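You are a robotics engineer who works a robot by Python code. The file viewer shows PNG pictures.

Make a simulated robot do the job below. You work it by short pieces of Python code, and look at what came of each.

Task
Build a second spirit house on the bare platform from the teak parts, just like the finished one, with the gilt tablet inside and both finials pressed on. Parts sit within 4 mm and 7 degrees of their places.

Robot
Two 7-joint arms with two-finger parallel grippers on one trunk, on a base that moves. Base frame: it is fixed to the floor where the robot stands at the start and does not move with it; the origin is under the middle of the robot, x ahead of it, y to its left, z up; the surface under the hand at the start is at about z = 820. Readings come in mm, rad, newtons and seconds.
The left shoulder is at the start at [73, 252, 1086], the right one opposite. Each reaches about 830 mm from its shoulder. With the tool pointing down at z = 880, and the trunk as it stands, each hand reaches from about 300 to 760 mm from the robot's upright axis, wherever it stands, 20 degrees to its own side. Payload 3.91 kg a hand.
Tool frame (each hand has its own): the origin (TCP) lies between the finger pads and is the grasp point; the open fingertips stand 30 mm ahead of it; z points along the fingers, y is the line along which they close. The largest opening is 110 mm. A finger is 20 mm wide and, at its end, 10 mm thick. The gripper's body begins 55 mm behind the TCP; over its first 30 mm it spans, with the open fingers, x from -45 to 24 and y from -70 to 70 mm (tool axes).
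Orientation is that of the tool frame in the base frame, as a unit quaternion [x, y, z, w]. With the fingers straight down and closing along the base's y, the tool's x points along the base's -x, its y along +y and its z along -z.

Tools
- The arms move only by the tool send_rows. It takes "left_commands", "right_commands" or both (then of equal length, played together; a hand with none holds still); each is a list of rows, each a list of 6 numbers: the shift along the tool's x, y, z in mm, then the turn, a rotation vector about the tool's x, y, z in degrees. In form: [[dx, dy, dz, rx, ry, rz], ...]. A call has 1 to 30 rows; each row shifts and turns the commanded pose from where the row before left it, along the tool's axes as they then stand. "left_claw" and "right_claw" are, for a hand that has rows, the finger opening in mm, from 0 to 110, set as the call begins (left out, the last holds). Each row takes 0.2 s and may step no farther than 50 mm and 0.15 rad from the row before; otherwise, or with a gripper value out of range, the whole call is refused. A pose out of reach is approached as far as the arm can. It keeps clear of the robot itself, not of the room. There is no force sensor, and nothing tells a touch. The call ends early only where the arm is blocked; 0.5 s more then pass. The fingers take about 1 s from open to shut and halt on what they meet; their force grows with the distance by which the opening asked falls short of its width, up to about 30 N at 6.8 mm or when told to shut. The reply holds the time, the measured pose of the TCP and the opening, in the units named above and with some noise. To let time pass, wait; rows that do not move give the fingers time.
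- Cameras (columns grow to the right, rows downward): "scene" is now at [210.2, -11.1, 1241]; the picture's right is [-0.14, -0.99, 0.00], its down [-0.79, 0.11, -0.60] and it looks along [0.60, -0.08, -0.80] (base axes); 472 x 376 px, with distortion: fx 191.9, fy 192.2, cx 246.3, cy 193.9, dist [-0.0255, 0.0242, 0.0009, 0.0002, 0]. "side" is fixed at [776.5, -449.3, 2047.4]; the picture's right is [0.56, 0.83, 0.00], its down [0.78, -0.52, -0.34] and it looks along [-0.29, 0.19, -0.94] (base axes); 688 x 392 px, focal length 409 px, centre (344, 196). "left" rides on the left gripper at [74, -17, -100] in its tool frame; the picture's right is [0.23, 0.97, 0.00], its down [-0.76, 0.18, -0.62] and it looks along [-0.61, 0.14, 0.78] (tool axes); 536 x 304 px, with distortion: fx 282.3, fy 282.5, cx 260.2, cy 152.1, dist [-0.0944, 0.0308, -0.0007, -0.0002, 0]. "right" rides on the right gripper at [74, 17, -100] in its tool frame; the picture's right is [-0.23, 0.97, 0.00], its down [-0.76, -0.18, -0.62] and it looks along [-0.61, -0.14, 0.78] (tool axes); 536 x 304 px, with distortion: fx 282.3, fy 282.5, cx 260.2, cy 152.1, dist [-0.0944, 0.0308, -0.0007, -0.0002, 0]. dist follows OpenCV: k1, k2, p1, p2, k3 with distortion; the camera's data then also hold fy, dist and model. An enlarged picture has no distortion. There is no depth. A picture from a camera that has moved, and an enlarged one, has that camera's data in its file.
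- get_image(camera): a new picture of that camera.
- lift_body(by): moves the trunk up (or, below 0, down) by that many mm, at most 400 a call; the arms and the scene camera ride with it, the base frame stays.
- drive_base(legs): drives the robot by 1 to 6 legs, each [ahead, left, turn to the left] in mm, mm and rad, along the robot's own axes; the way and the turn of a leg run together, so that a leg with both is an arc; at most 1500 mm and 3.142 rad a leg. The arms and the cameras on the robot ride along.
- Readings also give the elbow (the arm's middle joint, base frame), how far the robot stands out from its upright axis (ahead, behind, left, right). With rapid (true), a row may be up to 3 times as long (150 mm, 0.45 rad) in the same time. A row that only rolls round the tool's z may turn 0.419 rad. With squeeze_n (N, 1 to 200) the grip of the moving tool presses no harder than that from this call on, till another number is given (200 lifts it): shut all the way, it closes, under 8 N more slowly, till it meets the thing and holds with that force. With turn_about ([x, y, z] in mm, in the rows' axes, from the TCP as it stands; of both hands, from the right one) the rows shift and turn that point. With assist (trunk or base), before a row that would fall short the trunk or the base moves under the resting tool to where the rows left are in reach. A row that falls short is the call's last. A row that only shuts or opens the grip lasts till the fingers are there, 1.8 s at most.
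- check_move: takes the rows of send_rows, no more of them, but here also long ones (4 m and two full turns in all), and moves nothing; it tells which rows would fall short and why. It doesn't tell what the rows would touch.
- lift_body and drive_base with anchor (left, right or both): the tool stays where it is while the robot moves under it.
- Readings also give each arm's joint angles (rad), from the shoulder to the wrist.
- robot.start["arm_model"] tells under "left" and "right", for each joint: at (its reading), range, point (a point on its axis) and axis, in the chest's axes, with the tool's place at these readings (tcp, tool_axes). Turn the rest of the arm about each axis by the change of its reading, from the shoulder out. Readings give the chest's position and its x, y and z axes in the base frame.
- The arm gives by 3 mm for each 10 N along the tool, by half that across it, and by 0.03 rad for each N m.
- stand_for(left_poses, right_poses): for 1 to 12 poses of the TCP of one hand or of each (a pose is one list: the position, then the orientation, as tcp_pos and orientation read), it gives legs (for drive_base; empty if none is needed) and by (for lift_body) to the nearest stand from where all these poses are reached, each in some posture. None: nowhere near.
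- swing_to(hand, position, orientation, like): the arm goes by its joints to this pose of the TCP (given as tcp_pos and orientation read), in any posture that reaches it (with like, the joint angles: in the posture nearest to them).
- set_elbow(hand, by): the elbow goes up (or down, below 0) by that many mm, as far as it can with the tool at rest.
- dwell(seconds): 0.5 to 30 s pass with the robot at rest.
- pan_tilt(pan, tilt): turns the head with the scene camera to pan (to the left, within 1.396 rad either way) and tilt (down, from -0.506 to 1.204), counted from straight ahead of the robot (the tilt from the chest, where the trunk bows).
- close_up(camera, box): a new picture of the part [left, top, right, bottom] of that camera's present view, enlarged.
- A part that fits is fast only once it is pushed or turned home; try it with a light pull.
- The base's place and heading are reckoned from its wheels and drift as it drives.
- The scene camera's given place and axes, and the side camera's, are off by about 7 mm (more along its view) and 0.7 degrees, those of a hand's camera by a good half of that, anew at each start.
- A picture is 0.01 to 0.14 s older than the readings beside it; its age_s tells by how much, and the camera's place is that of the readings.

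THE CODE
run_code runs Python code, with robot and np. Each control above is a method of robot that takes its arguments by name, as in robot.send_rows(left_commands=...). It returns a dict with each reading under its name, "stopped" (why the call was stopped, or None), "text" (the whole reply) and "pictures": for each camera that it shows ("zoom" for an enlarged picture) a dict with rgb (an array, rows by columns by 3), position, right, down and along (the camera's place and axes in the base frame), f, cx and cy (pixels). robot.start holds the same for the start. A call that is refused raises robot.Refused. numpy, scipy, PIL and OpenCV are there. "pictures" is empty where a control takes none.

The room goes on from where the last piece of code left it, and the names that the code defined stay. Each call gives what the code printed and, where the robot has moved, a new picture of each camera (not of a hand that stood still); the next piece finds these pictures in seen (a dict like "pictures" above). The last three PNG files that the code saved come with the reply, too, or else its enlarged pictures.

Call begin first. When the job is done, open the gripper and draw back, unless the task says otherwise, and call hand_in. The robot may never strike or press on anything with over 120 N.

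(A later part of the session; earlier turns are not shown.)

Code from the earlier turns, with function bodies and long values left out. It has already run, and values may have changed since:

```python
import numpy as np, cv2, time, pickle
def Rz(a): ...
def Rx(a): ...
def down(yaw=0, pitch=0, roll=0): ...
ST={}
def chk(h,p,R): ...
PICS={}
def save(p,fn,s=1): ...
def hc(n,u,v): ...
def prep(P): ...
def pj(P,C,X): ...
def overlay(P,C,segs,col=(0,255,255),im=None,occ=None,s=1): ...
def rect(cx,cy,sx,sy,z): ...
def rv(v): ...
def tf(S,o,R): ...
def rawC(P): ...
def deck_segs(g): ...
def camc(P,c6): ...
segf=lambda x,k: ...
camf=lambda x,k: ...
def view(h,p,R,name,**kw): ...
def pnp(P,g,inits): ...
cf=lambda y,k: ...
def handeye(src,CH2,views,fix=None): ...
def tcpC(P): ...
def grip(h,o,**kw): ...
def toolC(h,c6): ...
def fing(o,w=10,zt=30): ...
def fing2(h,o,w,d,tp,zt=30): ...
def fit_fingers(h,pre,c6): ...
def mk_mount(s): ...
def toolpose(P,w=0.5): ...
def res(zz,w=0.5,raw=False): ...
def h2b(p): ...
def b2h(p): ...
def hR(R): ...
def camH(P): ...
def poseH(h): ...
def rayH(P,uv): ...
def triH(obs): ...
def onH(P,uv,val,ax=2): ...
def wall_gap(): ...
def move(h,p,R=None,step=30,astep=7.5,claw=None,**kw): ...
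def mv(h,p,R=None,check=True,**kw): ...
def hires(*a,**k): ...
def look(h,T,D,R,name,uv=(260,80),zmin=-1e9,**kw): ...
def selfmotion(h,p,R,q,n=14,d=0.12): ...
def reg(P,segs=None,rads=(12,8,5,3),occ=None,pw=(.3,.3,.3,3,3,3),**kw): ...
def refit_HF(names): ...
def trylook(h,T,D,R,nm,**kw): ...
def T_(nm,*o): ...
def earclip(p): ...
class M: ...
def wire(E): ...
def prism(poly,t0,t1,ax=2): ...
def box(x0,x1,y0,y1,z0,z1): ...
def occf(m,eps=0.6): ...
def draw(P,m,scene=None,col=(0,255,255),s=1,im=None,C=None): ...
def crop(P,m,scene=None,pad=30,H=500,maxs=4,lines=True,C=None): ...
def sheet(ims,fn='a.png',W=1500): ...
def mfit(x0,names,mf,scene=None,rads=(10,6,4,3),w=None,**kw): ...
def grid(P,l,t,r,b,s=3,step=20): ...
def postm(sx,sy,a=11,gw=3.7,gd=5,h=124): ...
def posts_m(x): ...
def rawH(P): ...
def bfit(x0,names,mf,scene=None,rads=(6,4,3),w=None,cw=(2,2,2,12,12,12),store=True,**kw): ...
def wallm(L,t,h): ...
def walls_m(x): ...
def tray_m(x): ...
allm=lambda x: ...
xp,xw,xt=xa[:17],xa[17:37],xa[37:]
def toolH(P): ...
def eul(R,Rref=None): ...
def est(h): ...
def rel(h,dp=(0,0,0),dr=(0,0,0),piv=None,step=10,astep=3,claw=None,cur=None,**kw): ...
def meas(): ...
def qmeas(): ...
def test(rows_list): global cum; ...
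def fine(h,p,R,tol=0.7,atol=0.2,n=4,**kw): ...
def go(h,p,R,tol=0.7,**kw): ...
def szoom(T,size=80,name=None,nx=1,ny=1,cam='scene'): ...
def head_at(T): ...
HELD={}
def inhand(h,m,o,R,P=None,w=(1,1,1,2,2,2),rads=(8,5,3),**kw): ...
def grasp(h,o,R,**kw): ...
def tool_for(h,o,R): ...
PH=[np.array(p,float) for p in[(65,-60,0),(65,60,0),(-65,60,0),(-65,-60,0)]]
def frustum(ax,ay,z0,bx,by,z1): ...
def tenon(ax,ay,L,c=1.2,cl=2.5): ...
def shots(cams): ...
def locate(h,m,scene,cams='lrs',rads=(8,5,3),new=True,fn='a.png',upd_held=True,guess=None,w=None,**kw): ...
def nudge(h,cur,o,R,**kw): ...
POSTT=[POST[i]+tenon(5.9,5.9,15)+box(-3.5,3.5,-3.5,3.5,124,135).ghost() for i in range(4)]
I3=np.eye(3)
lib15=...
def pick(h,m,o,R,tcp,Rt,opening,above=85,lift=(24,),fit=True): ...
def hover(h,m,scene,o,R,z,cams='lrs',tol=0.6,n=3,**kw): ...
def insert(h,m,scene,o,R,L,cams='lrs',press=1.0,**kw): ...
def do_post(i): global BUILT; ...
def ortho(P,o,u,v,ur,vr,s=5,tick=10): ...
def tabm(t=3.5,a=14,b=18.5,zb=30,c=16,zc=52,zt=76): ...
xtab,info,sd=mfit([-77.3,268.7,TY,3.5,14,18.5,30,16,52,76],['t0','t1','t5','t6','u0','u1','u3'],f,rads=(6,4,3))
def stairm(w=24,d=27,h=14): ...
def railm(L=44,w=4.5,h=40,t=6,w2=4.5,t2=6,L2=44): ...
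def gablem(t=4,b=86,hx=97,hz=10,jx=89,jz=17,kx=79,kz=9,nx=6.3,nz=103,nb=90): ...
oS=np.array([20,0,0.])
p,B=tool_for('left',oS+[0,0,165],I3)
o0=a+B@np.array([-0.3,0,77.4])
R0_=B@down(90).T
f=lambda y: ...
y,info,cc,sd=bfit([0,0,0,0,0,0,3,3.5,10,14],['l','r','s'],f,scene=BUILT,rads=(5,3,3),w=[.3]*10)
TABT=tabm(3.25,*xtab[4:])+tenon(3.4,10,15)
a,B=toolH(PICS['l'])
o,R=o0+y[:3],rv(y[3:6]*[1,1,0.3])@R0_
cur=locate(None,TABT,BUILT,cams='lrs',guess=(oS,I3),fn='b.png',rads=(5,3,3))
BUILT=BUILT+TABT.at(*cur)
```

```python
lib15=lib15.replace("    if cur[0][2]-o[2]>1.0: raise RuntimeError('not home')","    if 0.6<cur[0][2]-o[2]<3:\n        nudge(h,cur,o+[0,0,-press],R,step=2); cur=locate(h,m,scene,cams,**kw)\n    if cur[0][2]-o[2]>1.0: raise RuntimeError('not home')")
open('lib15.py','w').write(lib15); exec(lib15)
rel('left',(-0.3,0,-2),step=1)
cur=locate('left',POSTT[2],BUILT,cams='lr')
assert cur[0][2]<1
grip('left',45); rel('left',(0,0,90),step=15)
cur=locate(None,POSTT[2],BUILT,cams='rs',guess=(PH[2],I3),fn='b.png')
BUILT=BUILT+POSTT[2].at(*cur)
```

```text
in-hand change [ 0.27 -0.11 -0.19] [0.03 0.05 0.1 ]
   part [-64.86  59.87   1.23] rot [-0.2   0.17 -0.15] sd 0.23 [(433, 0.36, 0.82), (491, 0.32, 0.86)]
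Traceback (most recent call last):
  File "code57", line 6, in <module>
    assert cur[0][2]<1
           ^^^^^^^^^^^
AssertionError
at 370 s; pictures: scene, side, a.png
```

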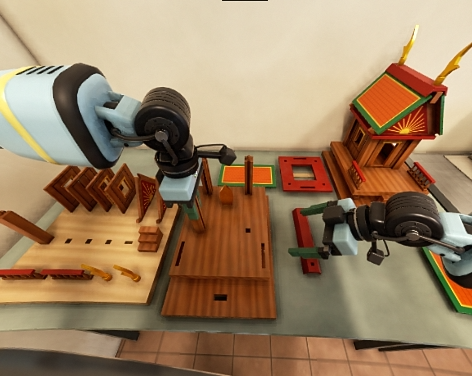

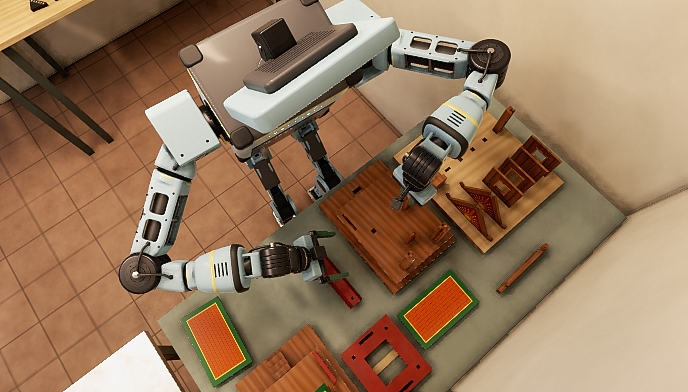

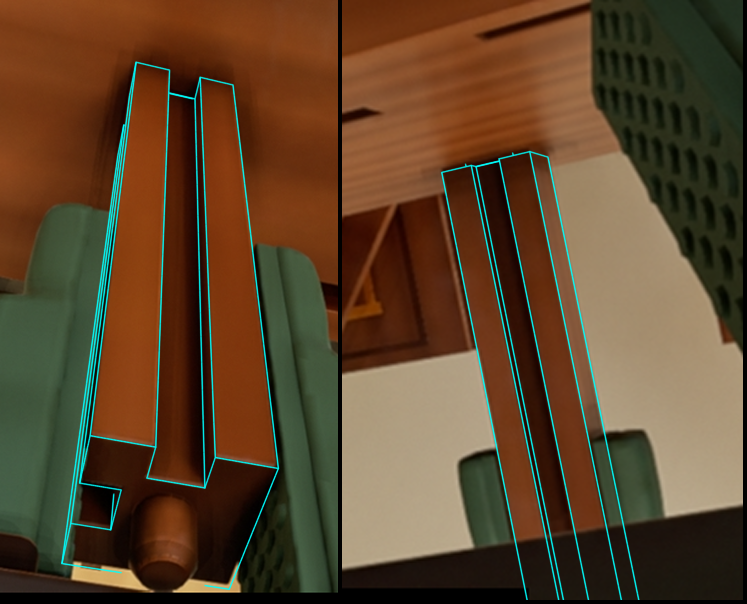

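```python
assert ST['left_opening']>40 and poseH('left')[0][2]>170
do_post(3)
```

```text
Traceback (most recent call last):
  File "code58", line 2, in <module>
    assert ST['left_opening']>40 and poseH('left')[0][2]>170
           ^^^^^^^^^^^^^^^^^^^^^^^^^^^^^^^^^^^^^^^^^^^^^^^^^
AssertionError
at 370 s; pictures: none, as the robot has not moved
```

```python
rel('left',(0,0,2),step=1)
Z=szoom(PH[2]+[0,0,3],90,cam='right'); Z['CH']=PICS['r']['CH']
Z2=szoom(PH[2]+[0,0,3],78); 
m=POSTT[2].at(PH[2],I3)
sheet([crop(Z,box(-80,-50,45,75,-3,12),H=700,lines=False,maxs=6),draw(Z,m,BUILT,s=1.4),cv2.resize(Z2['rgb'],None,fx=1.5,fy=1.5)])
```

```text
at 370 s; pictures: scene, side, a.png
```

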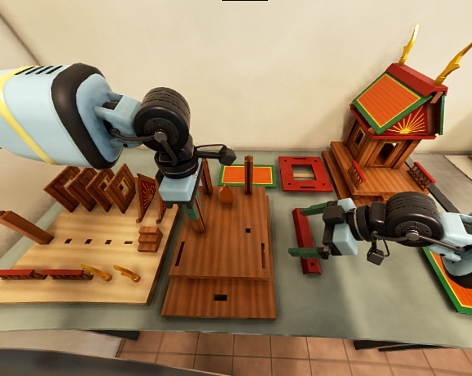

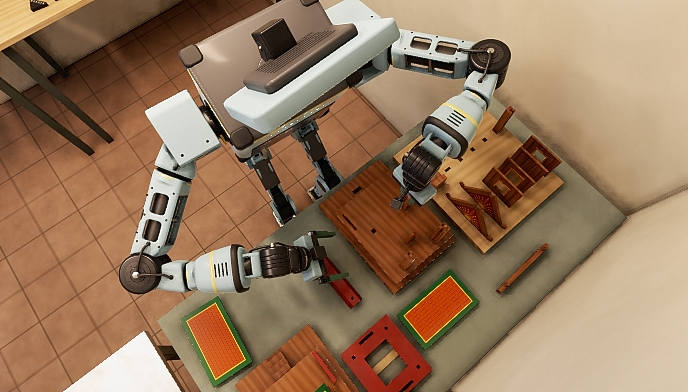

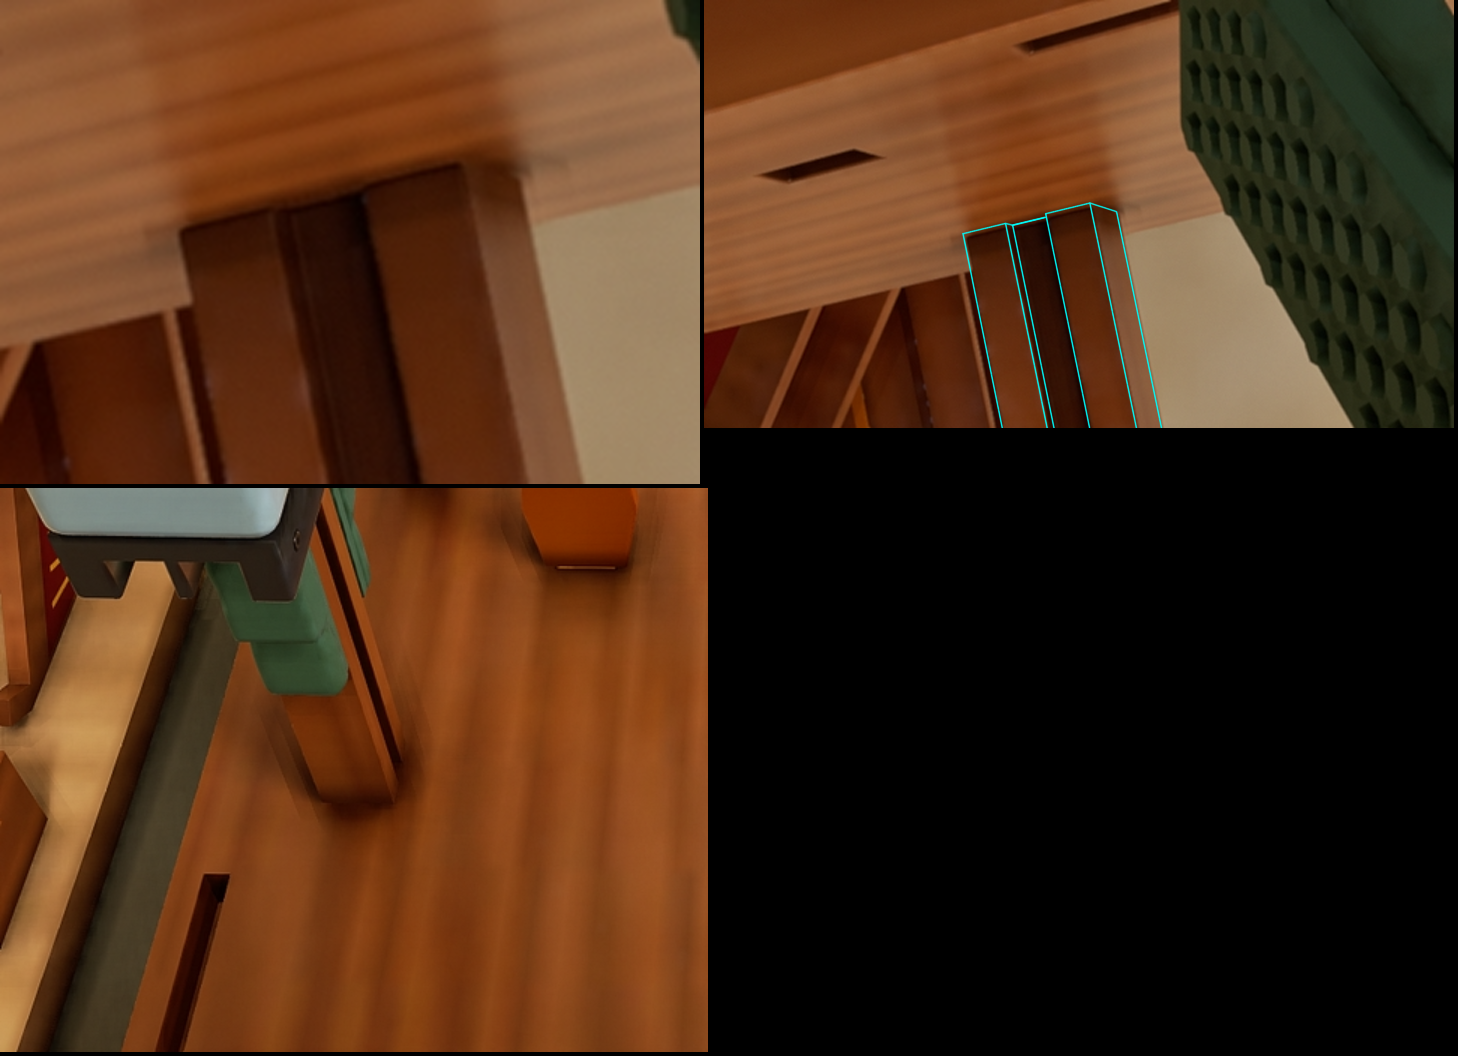

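```python
grip('left',45); rel('left',(0,0,100),step=15)
cur=locate(None,POSTT[2],BUILT,cams='lrs',guess=(PH[2],I3),fn='b.png')
```

```text
part [-64.79  60.19   0.65] rot [-0.07 -0.06 -0.17] sd 0.15 [(529, 0.33, 0.81), (485, 0.29, 0.88), (737, 0.13, 0.95)]
at 373 s; pictures: scene, left, side, b.png
```

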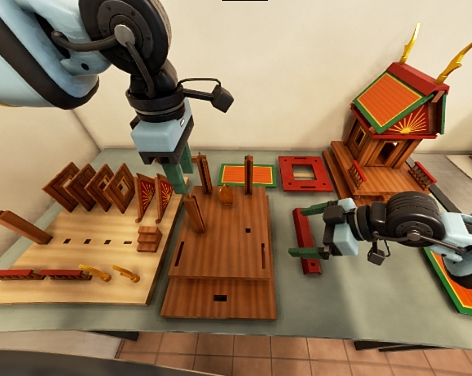

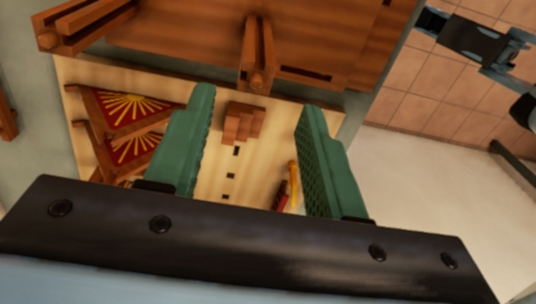

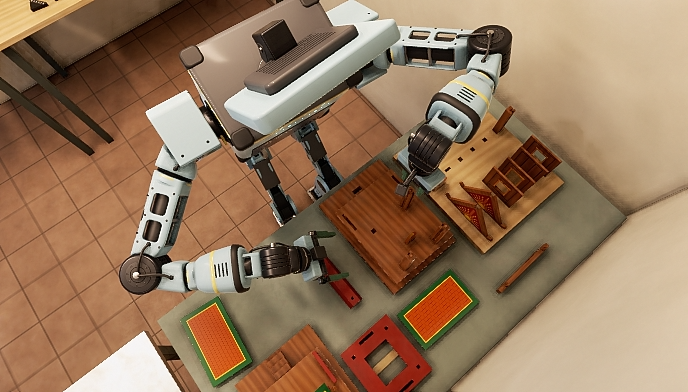

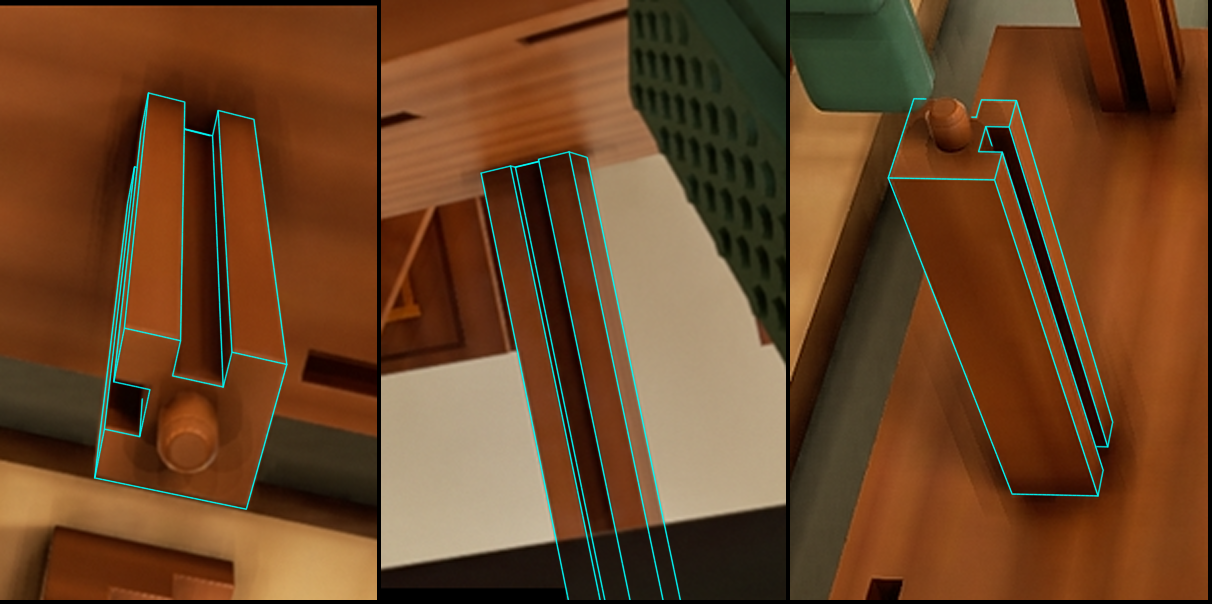

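```python
BUILT=BUILT+POSTT[2].at(*cur)
lib15=lib15.replace("if 0.6<cur[0][2]-o[2]<3:","if 1.0<cur[0][2]-o[2]<3:").replace("if cur[0][2]-o[2]>1.0: raise","if cur[0][2]-o[2]>1.5: raise")
open('lib15.py','w').write(lib15); exec(lib15)
do_post(3)
```

```text
at grasp (array([ 0.33, -0.07, -0.8 ]), array([0.12, 0.26, 0.16]))
opening 21.7 in hand [  0.13  -0.13 101.2 ]
in hand fit [-1.01  0.27  0.77 -0.38  0.14 -0.06] [(112, 0.29, 0.78)]
   in-hand change [-0.06 -0.13  0.47] [-0.    0.16  0.13]
   part [-64.48 -60.14  18.27] rot [-0.21 -0.13 -0.26] sd 0.13 [(540, 0.39, 0.78), (547, 0.32, 0.88), (624, 0.17, 0.92)]
   in-hand change [-0.   -0.   -0.06] [-0.06 -0.02  0.1 ]
   part [-65.22 -60.21  11.74] rot [-0.2  -0.02 -0.34] sd 0.13 [(525, 0.38, 0.73), (531, 0.3, 0.89), (647, 0.17, 0.91)]
   in-hand change [-0.16  0.07  0.04] [-0.05 -0.05 -0.12]
   part [-64.85 -60.12   0.31] rot [0.03 0.05 0.28] sd 0.12 [(491, 0.37, 0.73), (520, 0.29, 0.89), (615, 0.17, 0.94)]
   part [-64.99 -60.07   0.17] rot [-0.01  0.01  0.06] sd 0.18 [(529, 0.28, 0.89), (660, 0.15, 0.95)]
at 415 s; pictures: scene, left, side, c.png, a.png, b.png
```

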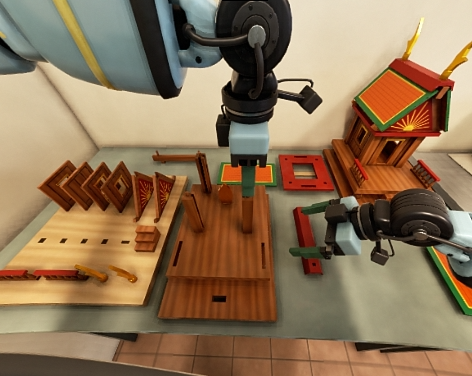

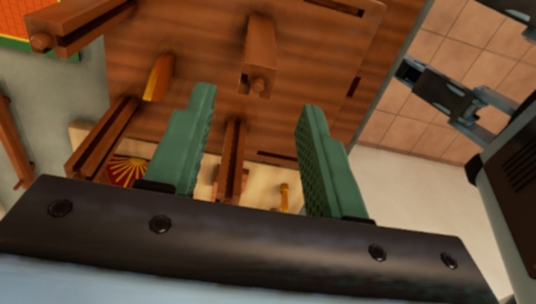

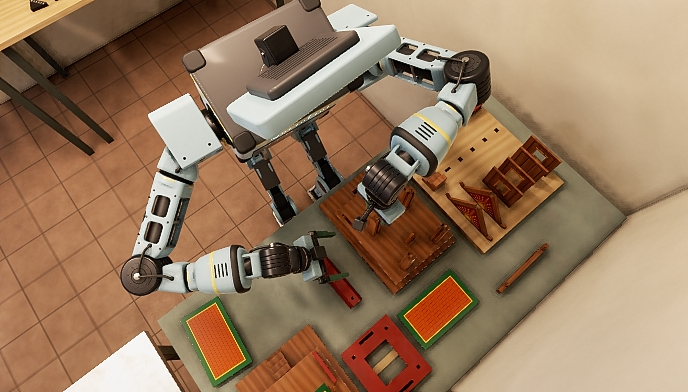

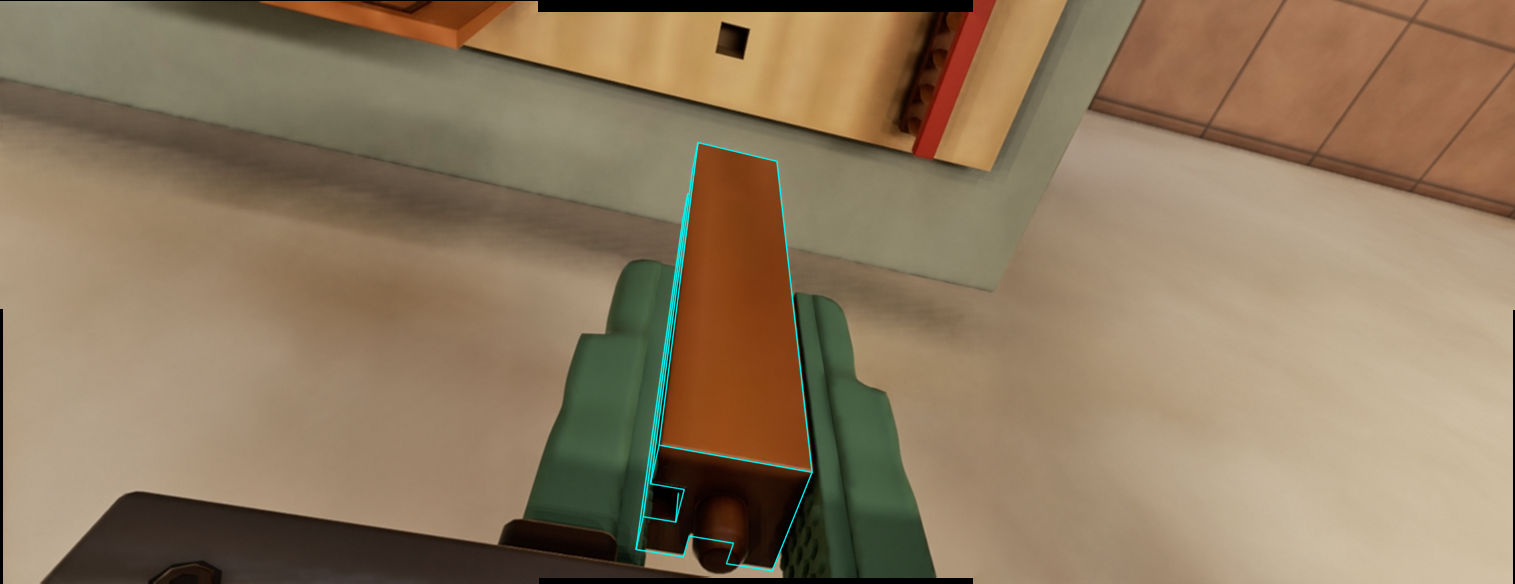

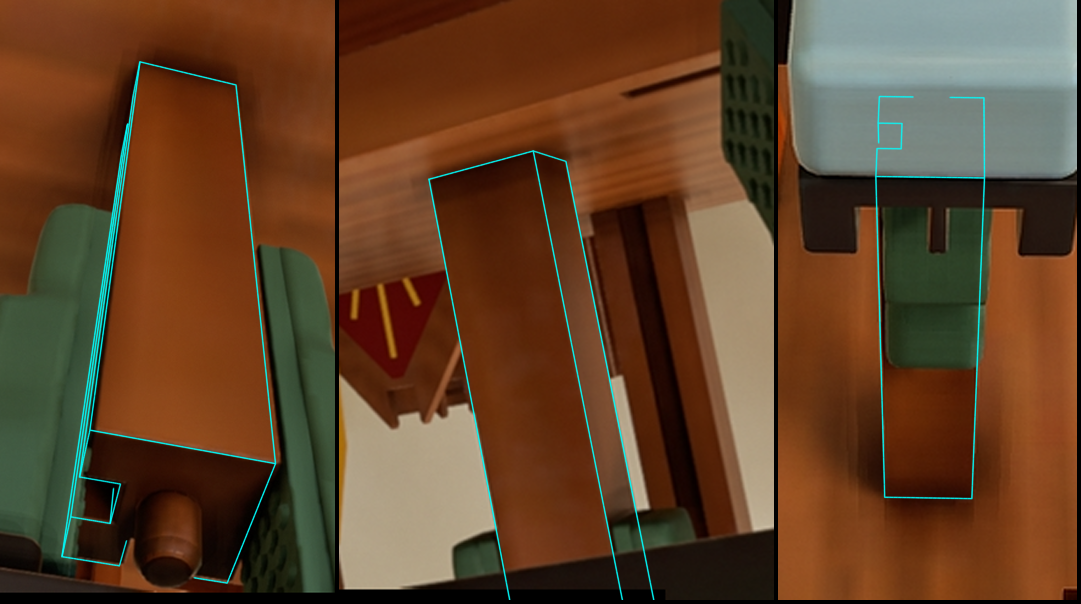

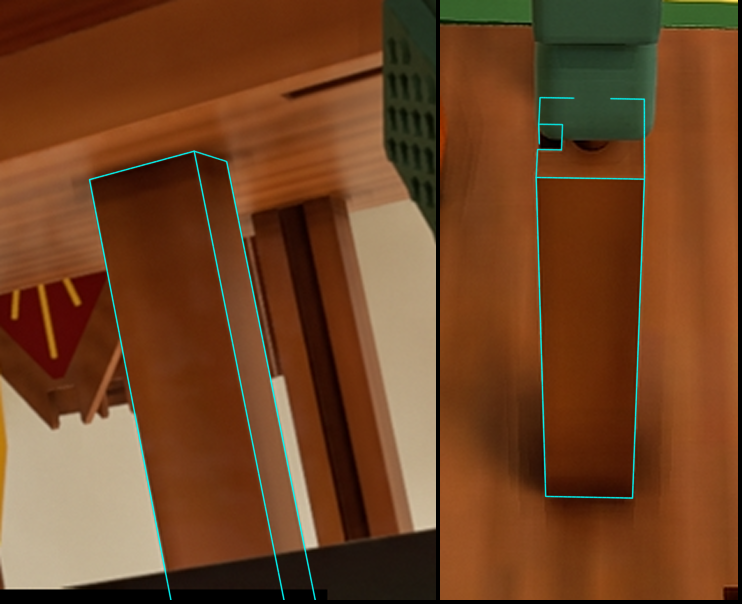

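```python
mv('right',[-85,-225,165],down(-292,36))
WT=[(np.array([xw[4*i],xw[4*i+1],-55.]),Rz(xw[4*i+2])@Rx(xw[4*i+3])) for i in range(4)]
WL=[116.5,106.5,106.5,116.5]
def wall_top(i): return WT[i][0]+WT[i][1]@[0,0,105]
def pick_wall(i):
    R=down(179.5); top=wall_top(i)
    a,_=poseH('left'); mv('left',[a[0],a[1],240]); mv('left',[0,200,240],down(135)); mv('left',[top[0],top[1],170],R,claw=30)
    m=box(-WL[i]/2,WL[i]/2,-3,3,-122,0)
    pick('left',m,top,Rz(-0.5),top+[0,0,-5],R,30,above=60,lift=(25,),fit=False)
    oi,Ri=HELD['left']; HELD['left']=(oi*[1,0,1],down(180).T)
    rel('left',(0,0,125),step=20)
    return m
m=pick_wall(2)
mv('left',[20,250,275],down(135)); mv('left',[65,60,285],down(90)); 
p,B=tool_for('left',[65,0,275],Rz(-90)); go('left',p,B)
SC={'T':[0,0,120],'size':170}
shots('lrs'); sheet([PICS['r']['rgb'],PICS['l']['rgb']],'a.png'); save(PICS['s'],'b.png')
```

```text
Traceback (most recent call last):
  File "code62", line 2, in <module>
    mv('right',[-85,-225,165],down(-292,36))
    ~~^^^^^^^^^^^^^^^^^^^^^^^^^^^^^^^^^^^^^^
RuntimeError: right hand would fall short: row 1 (row 1: joint 6, 7 at its end (1 is at the shoulder); short by 6.0 mm and 0.017 rad; another posture of the arm reaches the last pose; with assist the robot looks for a place from which the rows are in reach)
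at 415 s; pictures: scene, side
```

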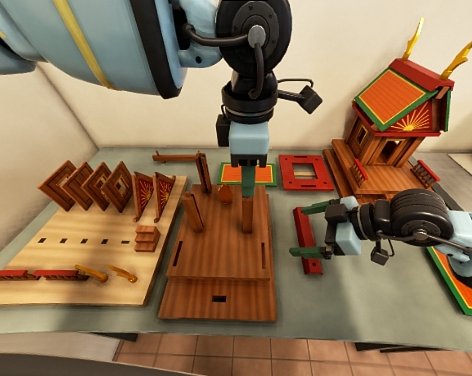

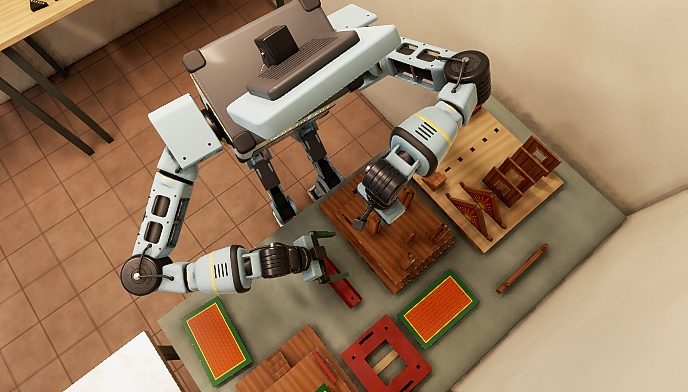

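```python
mv('left',[-65,-60,240]); mv('left',[0,200,240],down(135))
for pp,R in [([-50,-235,150],down(-280,40)),([-40,-235,150],down(-275,42)),([-30,-235,140],down(-270,45))]:
    t=chk('right',h2b(pp),hR(R)); print(t)
    if 'every' in t: mv('right',pp,R); break
WT=[(np.array([xw[4*i],xw[4*i+1],-55.]),Rz(xw[4*i+2])@Rx(xw[4*i+3])) for i in range(4)]
WL=[116.5,106.5,106.5,116.5]
def wall_top(i): return WT[i][0]+WT[i][1]@[0,0,105]
def pick_wall(i):
    R=down(179.5); top=wall_top(i)
    a,_=poseH('left'); mv('left',[a[0],a[1],240]); mv('left',[0,200,240],down(135)); mv('left',[top[0],top[1],170],R,claw=30)
    m=box(-WL[i]/2,WL[i]/2,-3,3,-122,0)
    pick('left',m,top,Rz(-0.5),top+[0,0,-5],R,30,above=60,lift=(25,),fit=False)
    oi,Ri=HELD['left']; HELD['left']=(oi*[1,0,1],down(180).T)
    rel('left',(0,0,125),step=20)
    return m
m=pick_wall(2)
mv('left',[20,250,275],down(135)); mv('left',[65,60,285],down(90)); 
p,B=tool_for('left',[65,0,275],Rz(-90)); go('left',p,B)
SC={'T':[0,0,120],'size':170}
shots('lrs'); sheet([PICS['r']['rgb'],PICS['l']['rgb']],'a.png'); save(PICS['s'],'b.png')
```

```text
every row is in reach
at grasp (array([-0.37, -0.46,  0.95]), array([ 0.02, -0.07, -0.16]))
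opening 5.4 in hand [ 0.36 -0.46 -4.05]
at 445 s; pictures: scene, right, left, side, a.png, b.png
```

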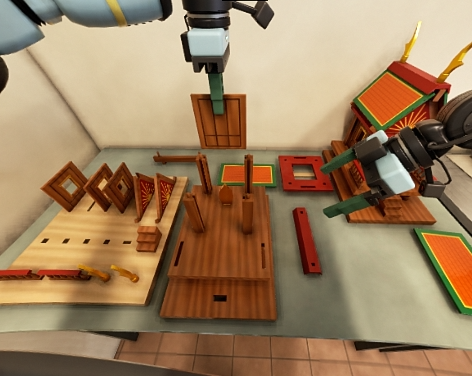

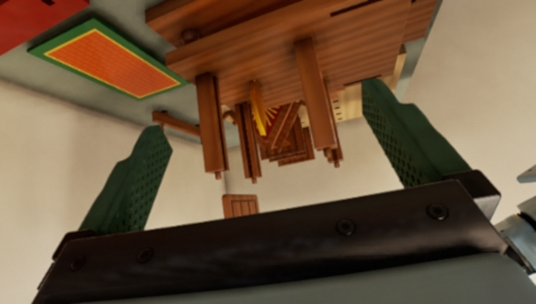

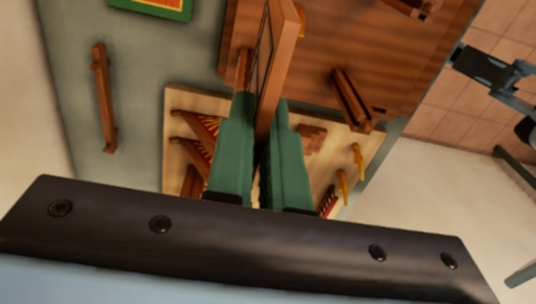

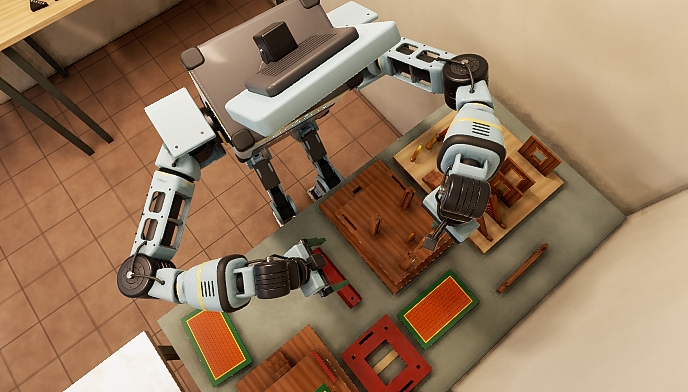

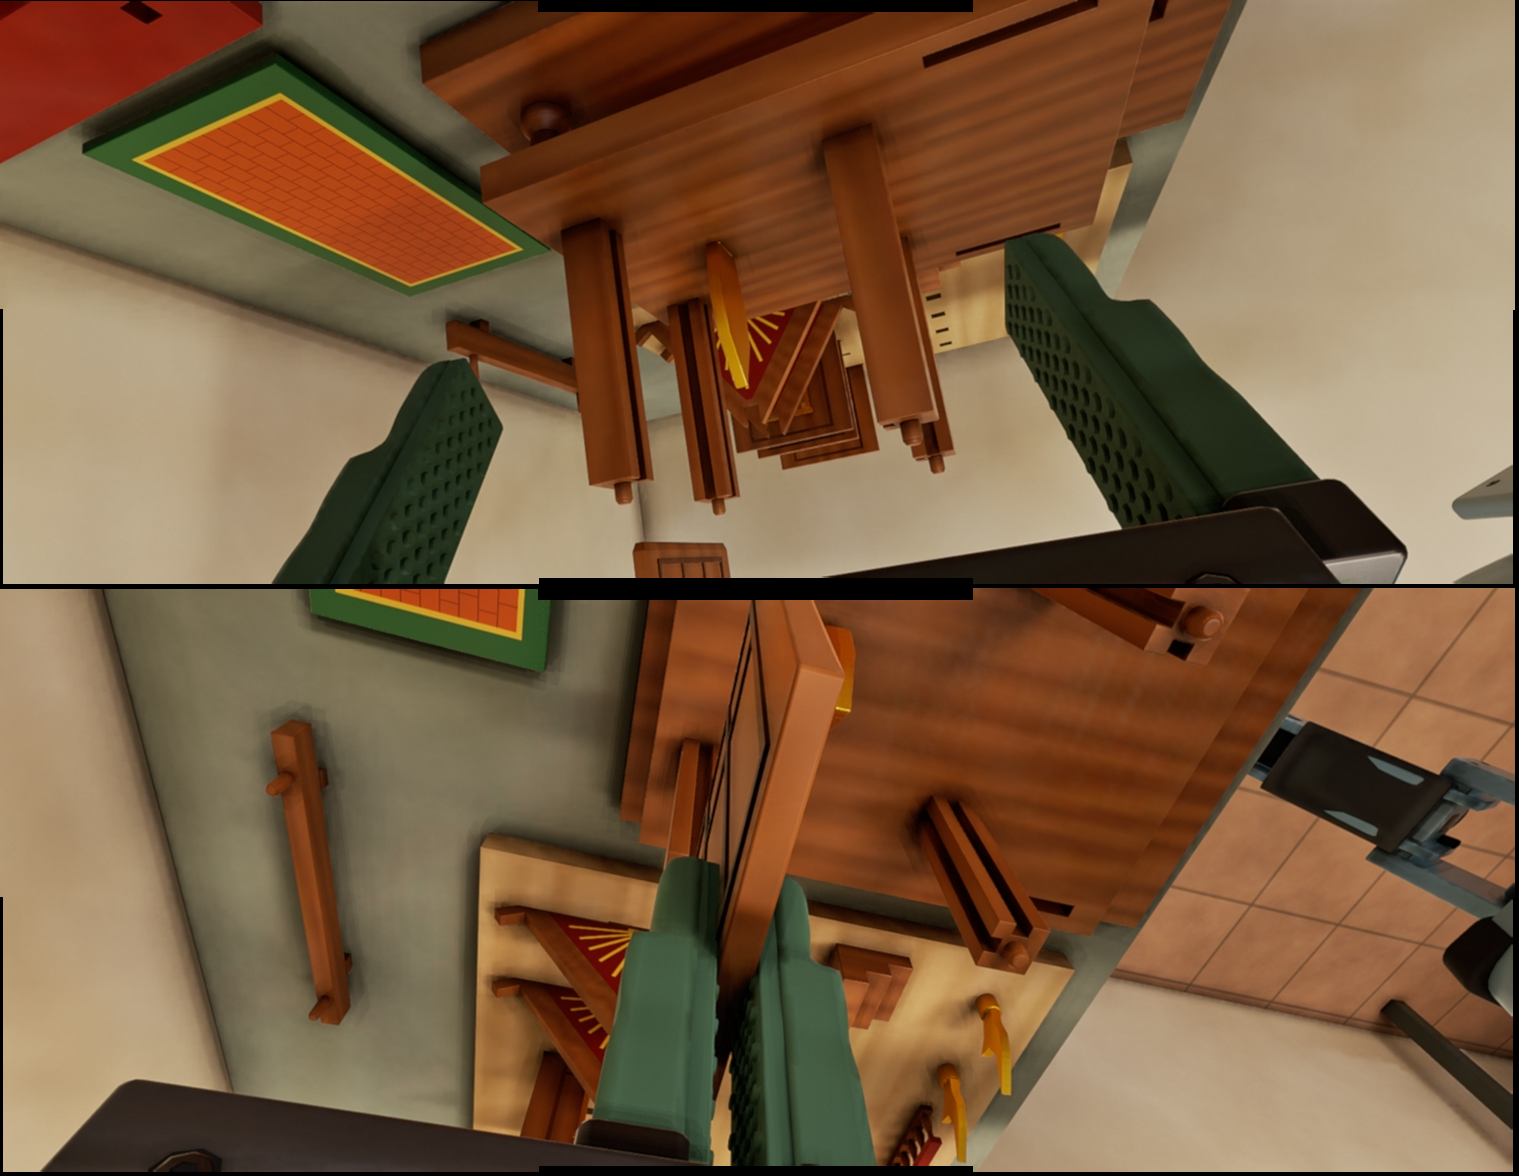

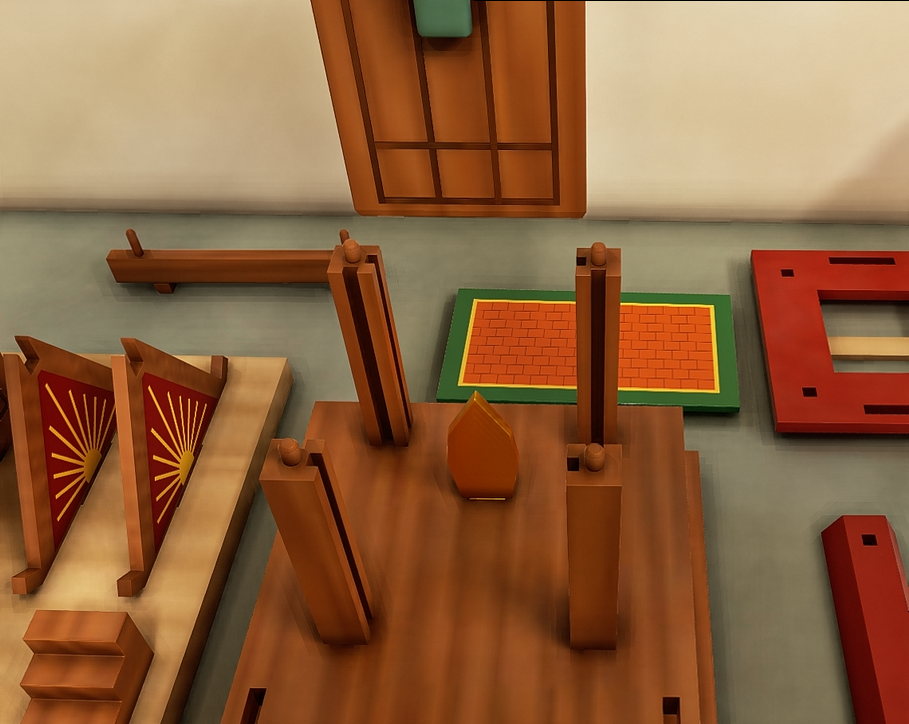

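```python
def wallT(L,H=122,c=1.2,cl=3): return box(-L/2,L/2,-2.95,2.95,-H+cl,0)+frustum(L/2,2.95,-H+cl,L/2-c,2.95-c,-H)
rel('left',(0,0,-12))
shots('lrs')
a,B=toolH(PICS['l']); o0=a+B@HELD['left'][0]; R0_=B@HELD['left'][1]
for n in 'lrs': print(reg(PICS[n],BUILT.E,rads=(8,5,3),occ=occf(BUILT+wallT(106.5).at(o0,R0_))))
a,B=toolH(PICS['l']); o0=a+B@HELD['left'][0]; R0_=B@HELD['left'][1]
f=lambda y:wallT(y[6],y[7]).at(o0+y[:3],rv(y[3:6])@R0_)
y,info,cc,sd=bfit([0,0,0,0,0,0,106.5,122],['l','r','s'],f,scene=BUILT,rads=(10,6,3),w=[.5,.5,2,1,1,1,.3,.1]); print(o0,o0+y[:3],eul(rv(y[3:6])@R0_,Rz(-90)),y,info,sd)
Z=szoom([65,0,135],95,cam='right'); Z['CH']=PICS['r']['CH']
sheet([crop(n,f(y),BUILT,H=600,pad=40) for n in 'lrs']+[cv2.resize(Z['rgb'],None,fx=1.4,fy=1.4,interpolation=2),draw(Z,f(y),BUILT,s=1.4)])
```

```text
(array([ 0.67,  0.03, -0.15,  0.01,  0.04,  0.16]), [(490, 0.28, 0.82)])
(array([-0.31,  0.48,  0.9 , -0.03,  0.01,  0.02]), [(828, 0.34, 0.85)])
(array([ 0.21, -0.43,  0.36,  0.06,  0.04, -0.03]), [(713, 0.14, 0.94)])
[ 64.97   1.17 263.1 ] [ 65.46   0.21 265.24] [-0.23  0.9   0.15] [  0.49  -0.96   2.14   0.01   0.44  -0.07 107.1  125.72] [(553, 0.26, 0.82), (862, 0.33, 0.84), (855, 0.15, 0.91)] [0.11 0.07 0.42 0.05 0.04 0.05 0.07 0.44]
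at 445 s; pictures: scene, left, side, a.png
```

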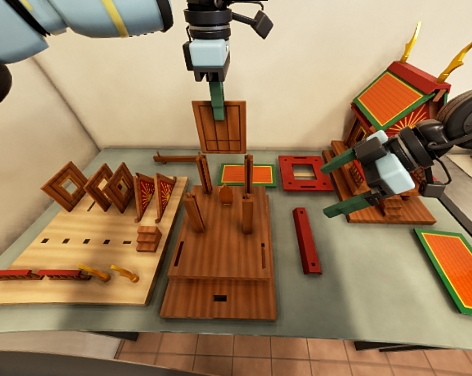

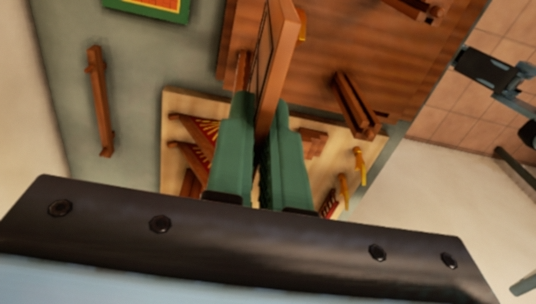

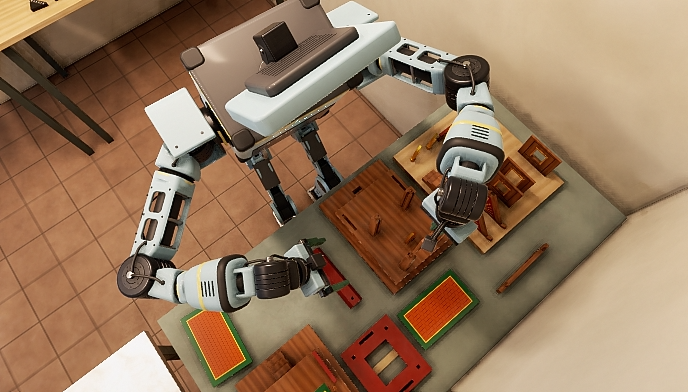

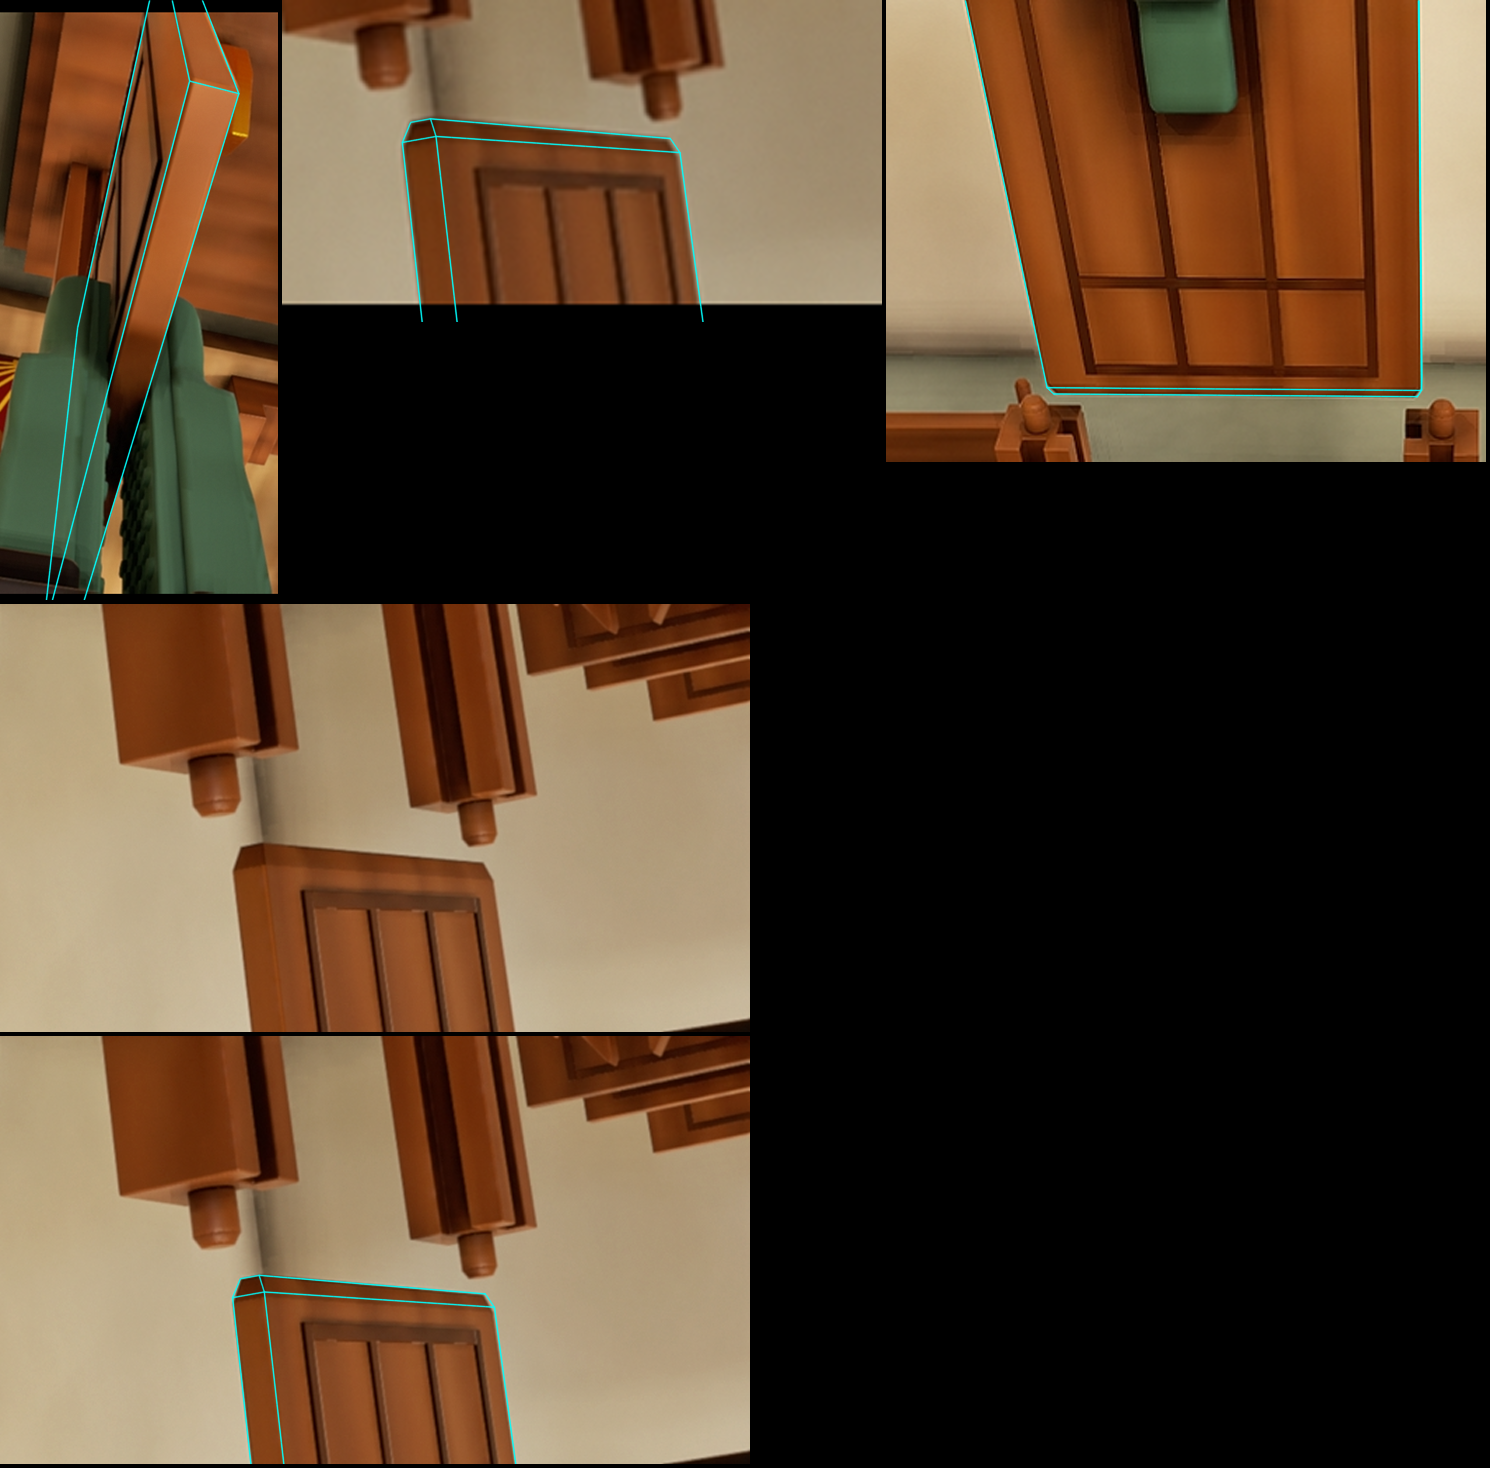

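```python
def wallB(L,H=123.7): return wallT(L,H,1.2,3.5).at([0,0,H])
R=rv(y[3:6])@R0_; o=o0+y[:3]+R@[0,0,-y[7]]; a,B=toolH(PICS['l']); HELD['left']=(B.T@(o-a),B.T@R); print(o,HELD['left'][0])
WM=wallB(107); oW=np.array([65.1,0,0]); RW=Rz(-90)
SC={'T':[0,0,140],'size':180}
def wall_enter(WM,oW,RW):
    cur=hover('left',WM,BUILT,oW,RW,140,tol=1.0,n=2)
    for i in range(4):
        nudge('left',cur,oW+[0,0,128],RW,step=3); cur=locate('left',WM,BUILT)
        if np.linalg.norm((cur[0]-oW)[:2])<0.6 and np.linalg.norm(eul(cur[1],RW))<0.4: break
    nudge('left',cur,oW+[0,0,126],RW,step=2); rel('left',(0,0,-7),step=1.5)
    cur=locate('left',WM,BUILT)
    if cur[0][2]>121: rel('left',(0,0,9),step=3); raise RuntimeError('did not enter')
    return cur
cur=wall_enter(WM,oW,RW)
```

```text
[ 63.5   -0.31 139.53] [  1.28   0.47 119.52]
   in-hand change [-0.3  -0.07 -0.02] [0.34 0.03 0.05]
   part [ 65.27   0.14 140.32] rot [  0.22  -0.57 -89.98] sd 0.07 [(536, 0.29, 0.82), (874, 0.34, 0.85), (886, 0.18, 0.9)]
   in-hand change [-0.03  0.    0.04] [ 0.01 -0.01 -0.01]
   part [ 65.13  -0.83 140.1 ] rot [ -0.2   -0.19 -89.98] sd 0.07 [(546, 0.31, 0.8), (872, 0.35, 0.86), (862, 0.19, 0.89)]
   in-hand change [0.05 0.01 0.51] [ 0.04  0.07 -0.03]
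   part [ 65.73  -0.05 126.84] rot [  0.19   0.17 -89.98] sd 0.08 [(569, 0.31, 0.78), (868, 0.36, 0.84), (871, 0.18, 0.88)]
   in-hand change [-0.01  0.02  0.15] [-0.03  0.01  0.08]
   part [ 64.72   0.62 128.42] rot [  0.17   0.13 -90.06] sd 0.08 [(576, 0.31, 0.79), (880, 0.35, 0.83), (877, 0.17, 0.88)]
   in-hand change [ 0.01 -0.01 -0.08] [ 0.02 -0.01 -0.07]
   part [ 65.04  -0.15 128.56] rot [  0.07  -0.02 -90.01] sd 0.09 [(578, 0.3, 0.79), (870, 0.37, 0.84), (846, 0.17, 0.88)]
   in-hand change [-0.    0.02  0.09] [-0.02  0.01  0.04]
   part [ 65.18   0.31 118.42] rot [ -0.28  -0.26 -90.01] sd 0.09 [(591, 0.31, 0.78), (859, 0.36, 0.84), (843, 0.2, 0.87)]
at 453 s; pictures: scene, left, side, a.png
```

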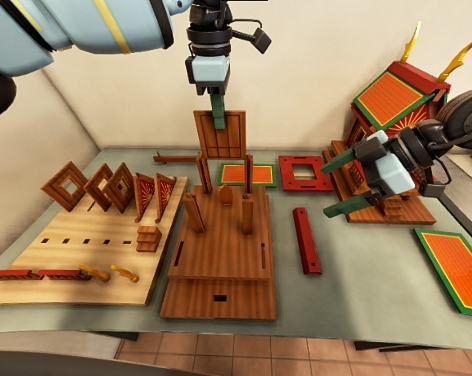

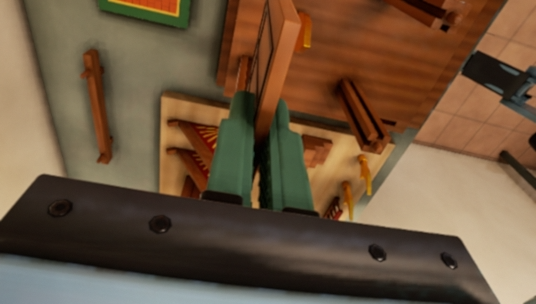

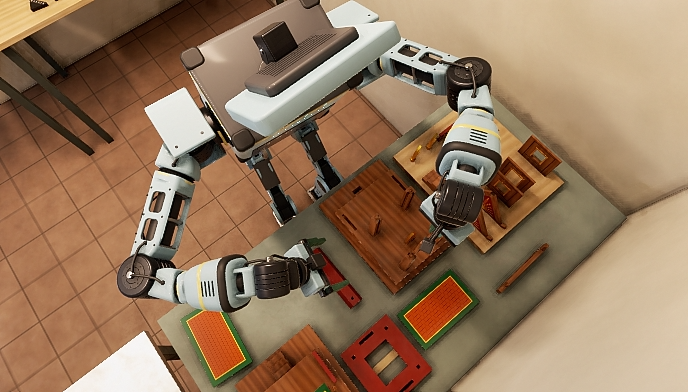

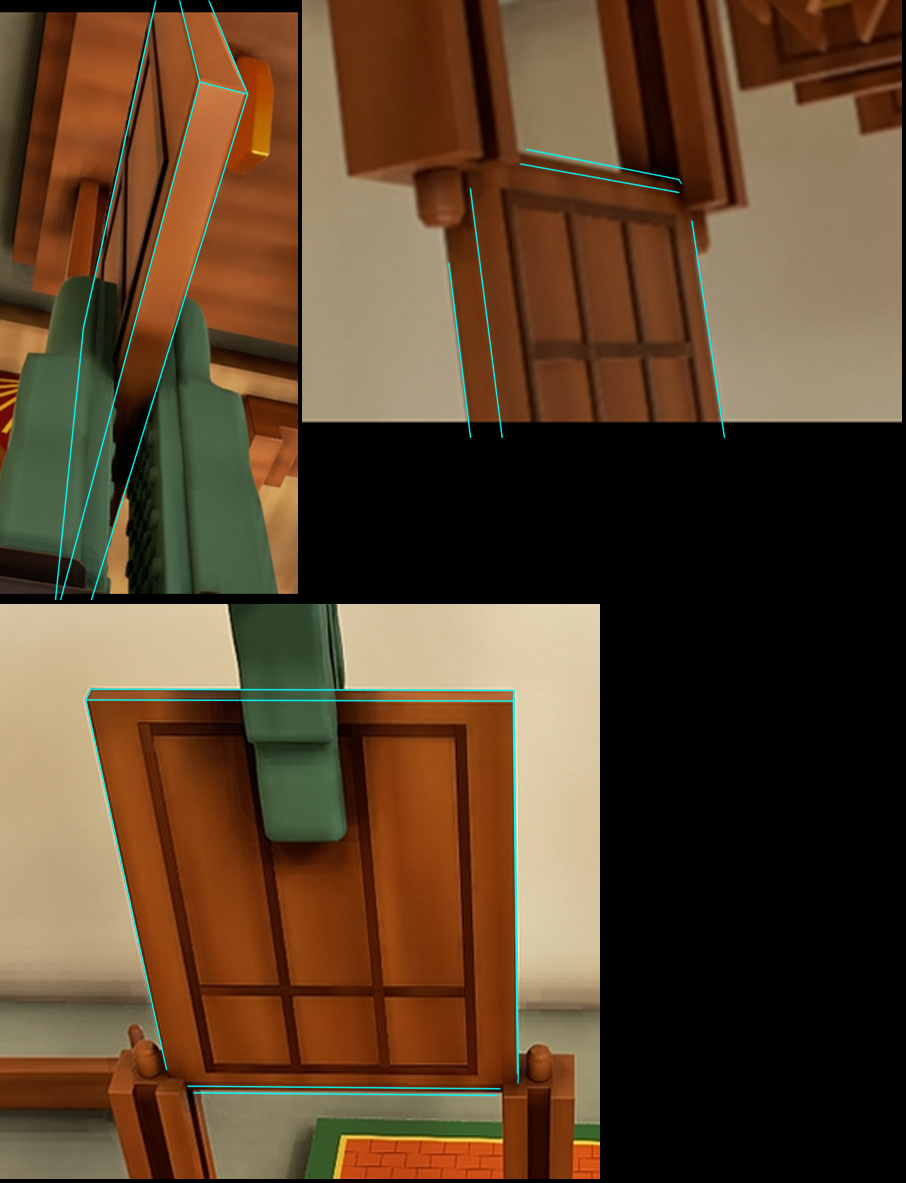

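```python
def wall_down(WM,oW,RW,cur):
    global BUILT
    for zt in(90,55,20,-1):
        nudge('left',cur,oW+[0,0,zt],RW,step=5 if zt>0 else 3); cur=locate('left',WM,BUILT)
        if cur[0][2]>max(zt,0)+2.5: raise RuntimeError('wall sticks')
    grip('left',30); rel('left',(0,0,80),step=15)
    cur=locate(None,WM,BUILT,cams='lrs',guess=(oW,RW),fn='b.png',rads=(5,3))
    BUILT=BUILT+WM.at(*cur)
wall_down(WM,oW,RW,cur)
```

```text
in-hand change [ 0.12  0.01 -0.  ] [-0.02  0.05  0.02]
   part [64.84 -0.17 89.76] rot [ -0.29   0.3  -90.01] sd 0.09 [(674, 0.33, 0.78), (847, 0.38, 0.83), (800, 0.16, 0.89)]
   in-hand change [ 0.1  -0.86 -0.17] [0.39 0.02 0.04]
   part [65.55 -0.21 55.28] rot [  0.44  -0.53 -90.06] sd 0.12 [(759, 0.38, 0.79), (818, 0.38, 0.84), (748, 0.19, 0.91)]
   in-hand change [ 0.32 -0.03 -0.02] [ 0.06  0.14 -0.2 ]
   part [65.17 -0.48 20.89] rot [ -0.01  -0.19 -89.79] sd 0.21 [(678, 0.37, 0.8), (774, 0.35, 0.82), (705, 0.42, 0.9)]
   in-hand change [-2.83  0.6   0.15] [-0.09 -1.14 -0.65]
   part [64.19  2.17 -0.42] rot [  0.31   0.77 -89.25] sd 0.29 [(631, 0.45, 0.76), (731, 0.38, 0.82), (672, 0.34, 0.91)]
   part [64.08  0.07 -0.79] rot [ -0.1    0.24 -89.96] sd 0.2 [(850, 0.39, 0.78), (768, 0.37, 0.84), (697, 0.32, 0.92)]
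at 462 s; pictures: scene, left, side, a.png, b.png
```

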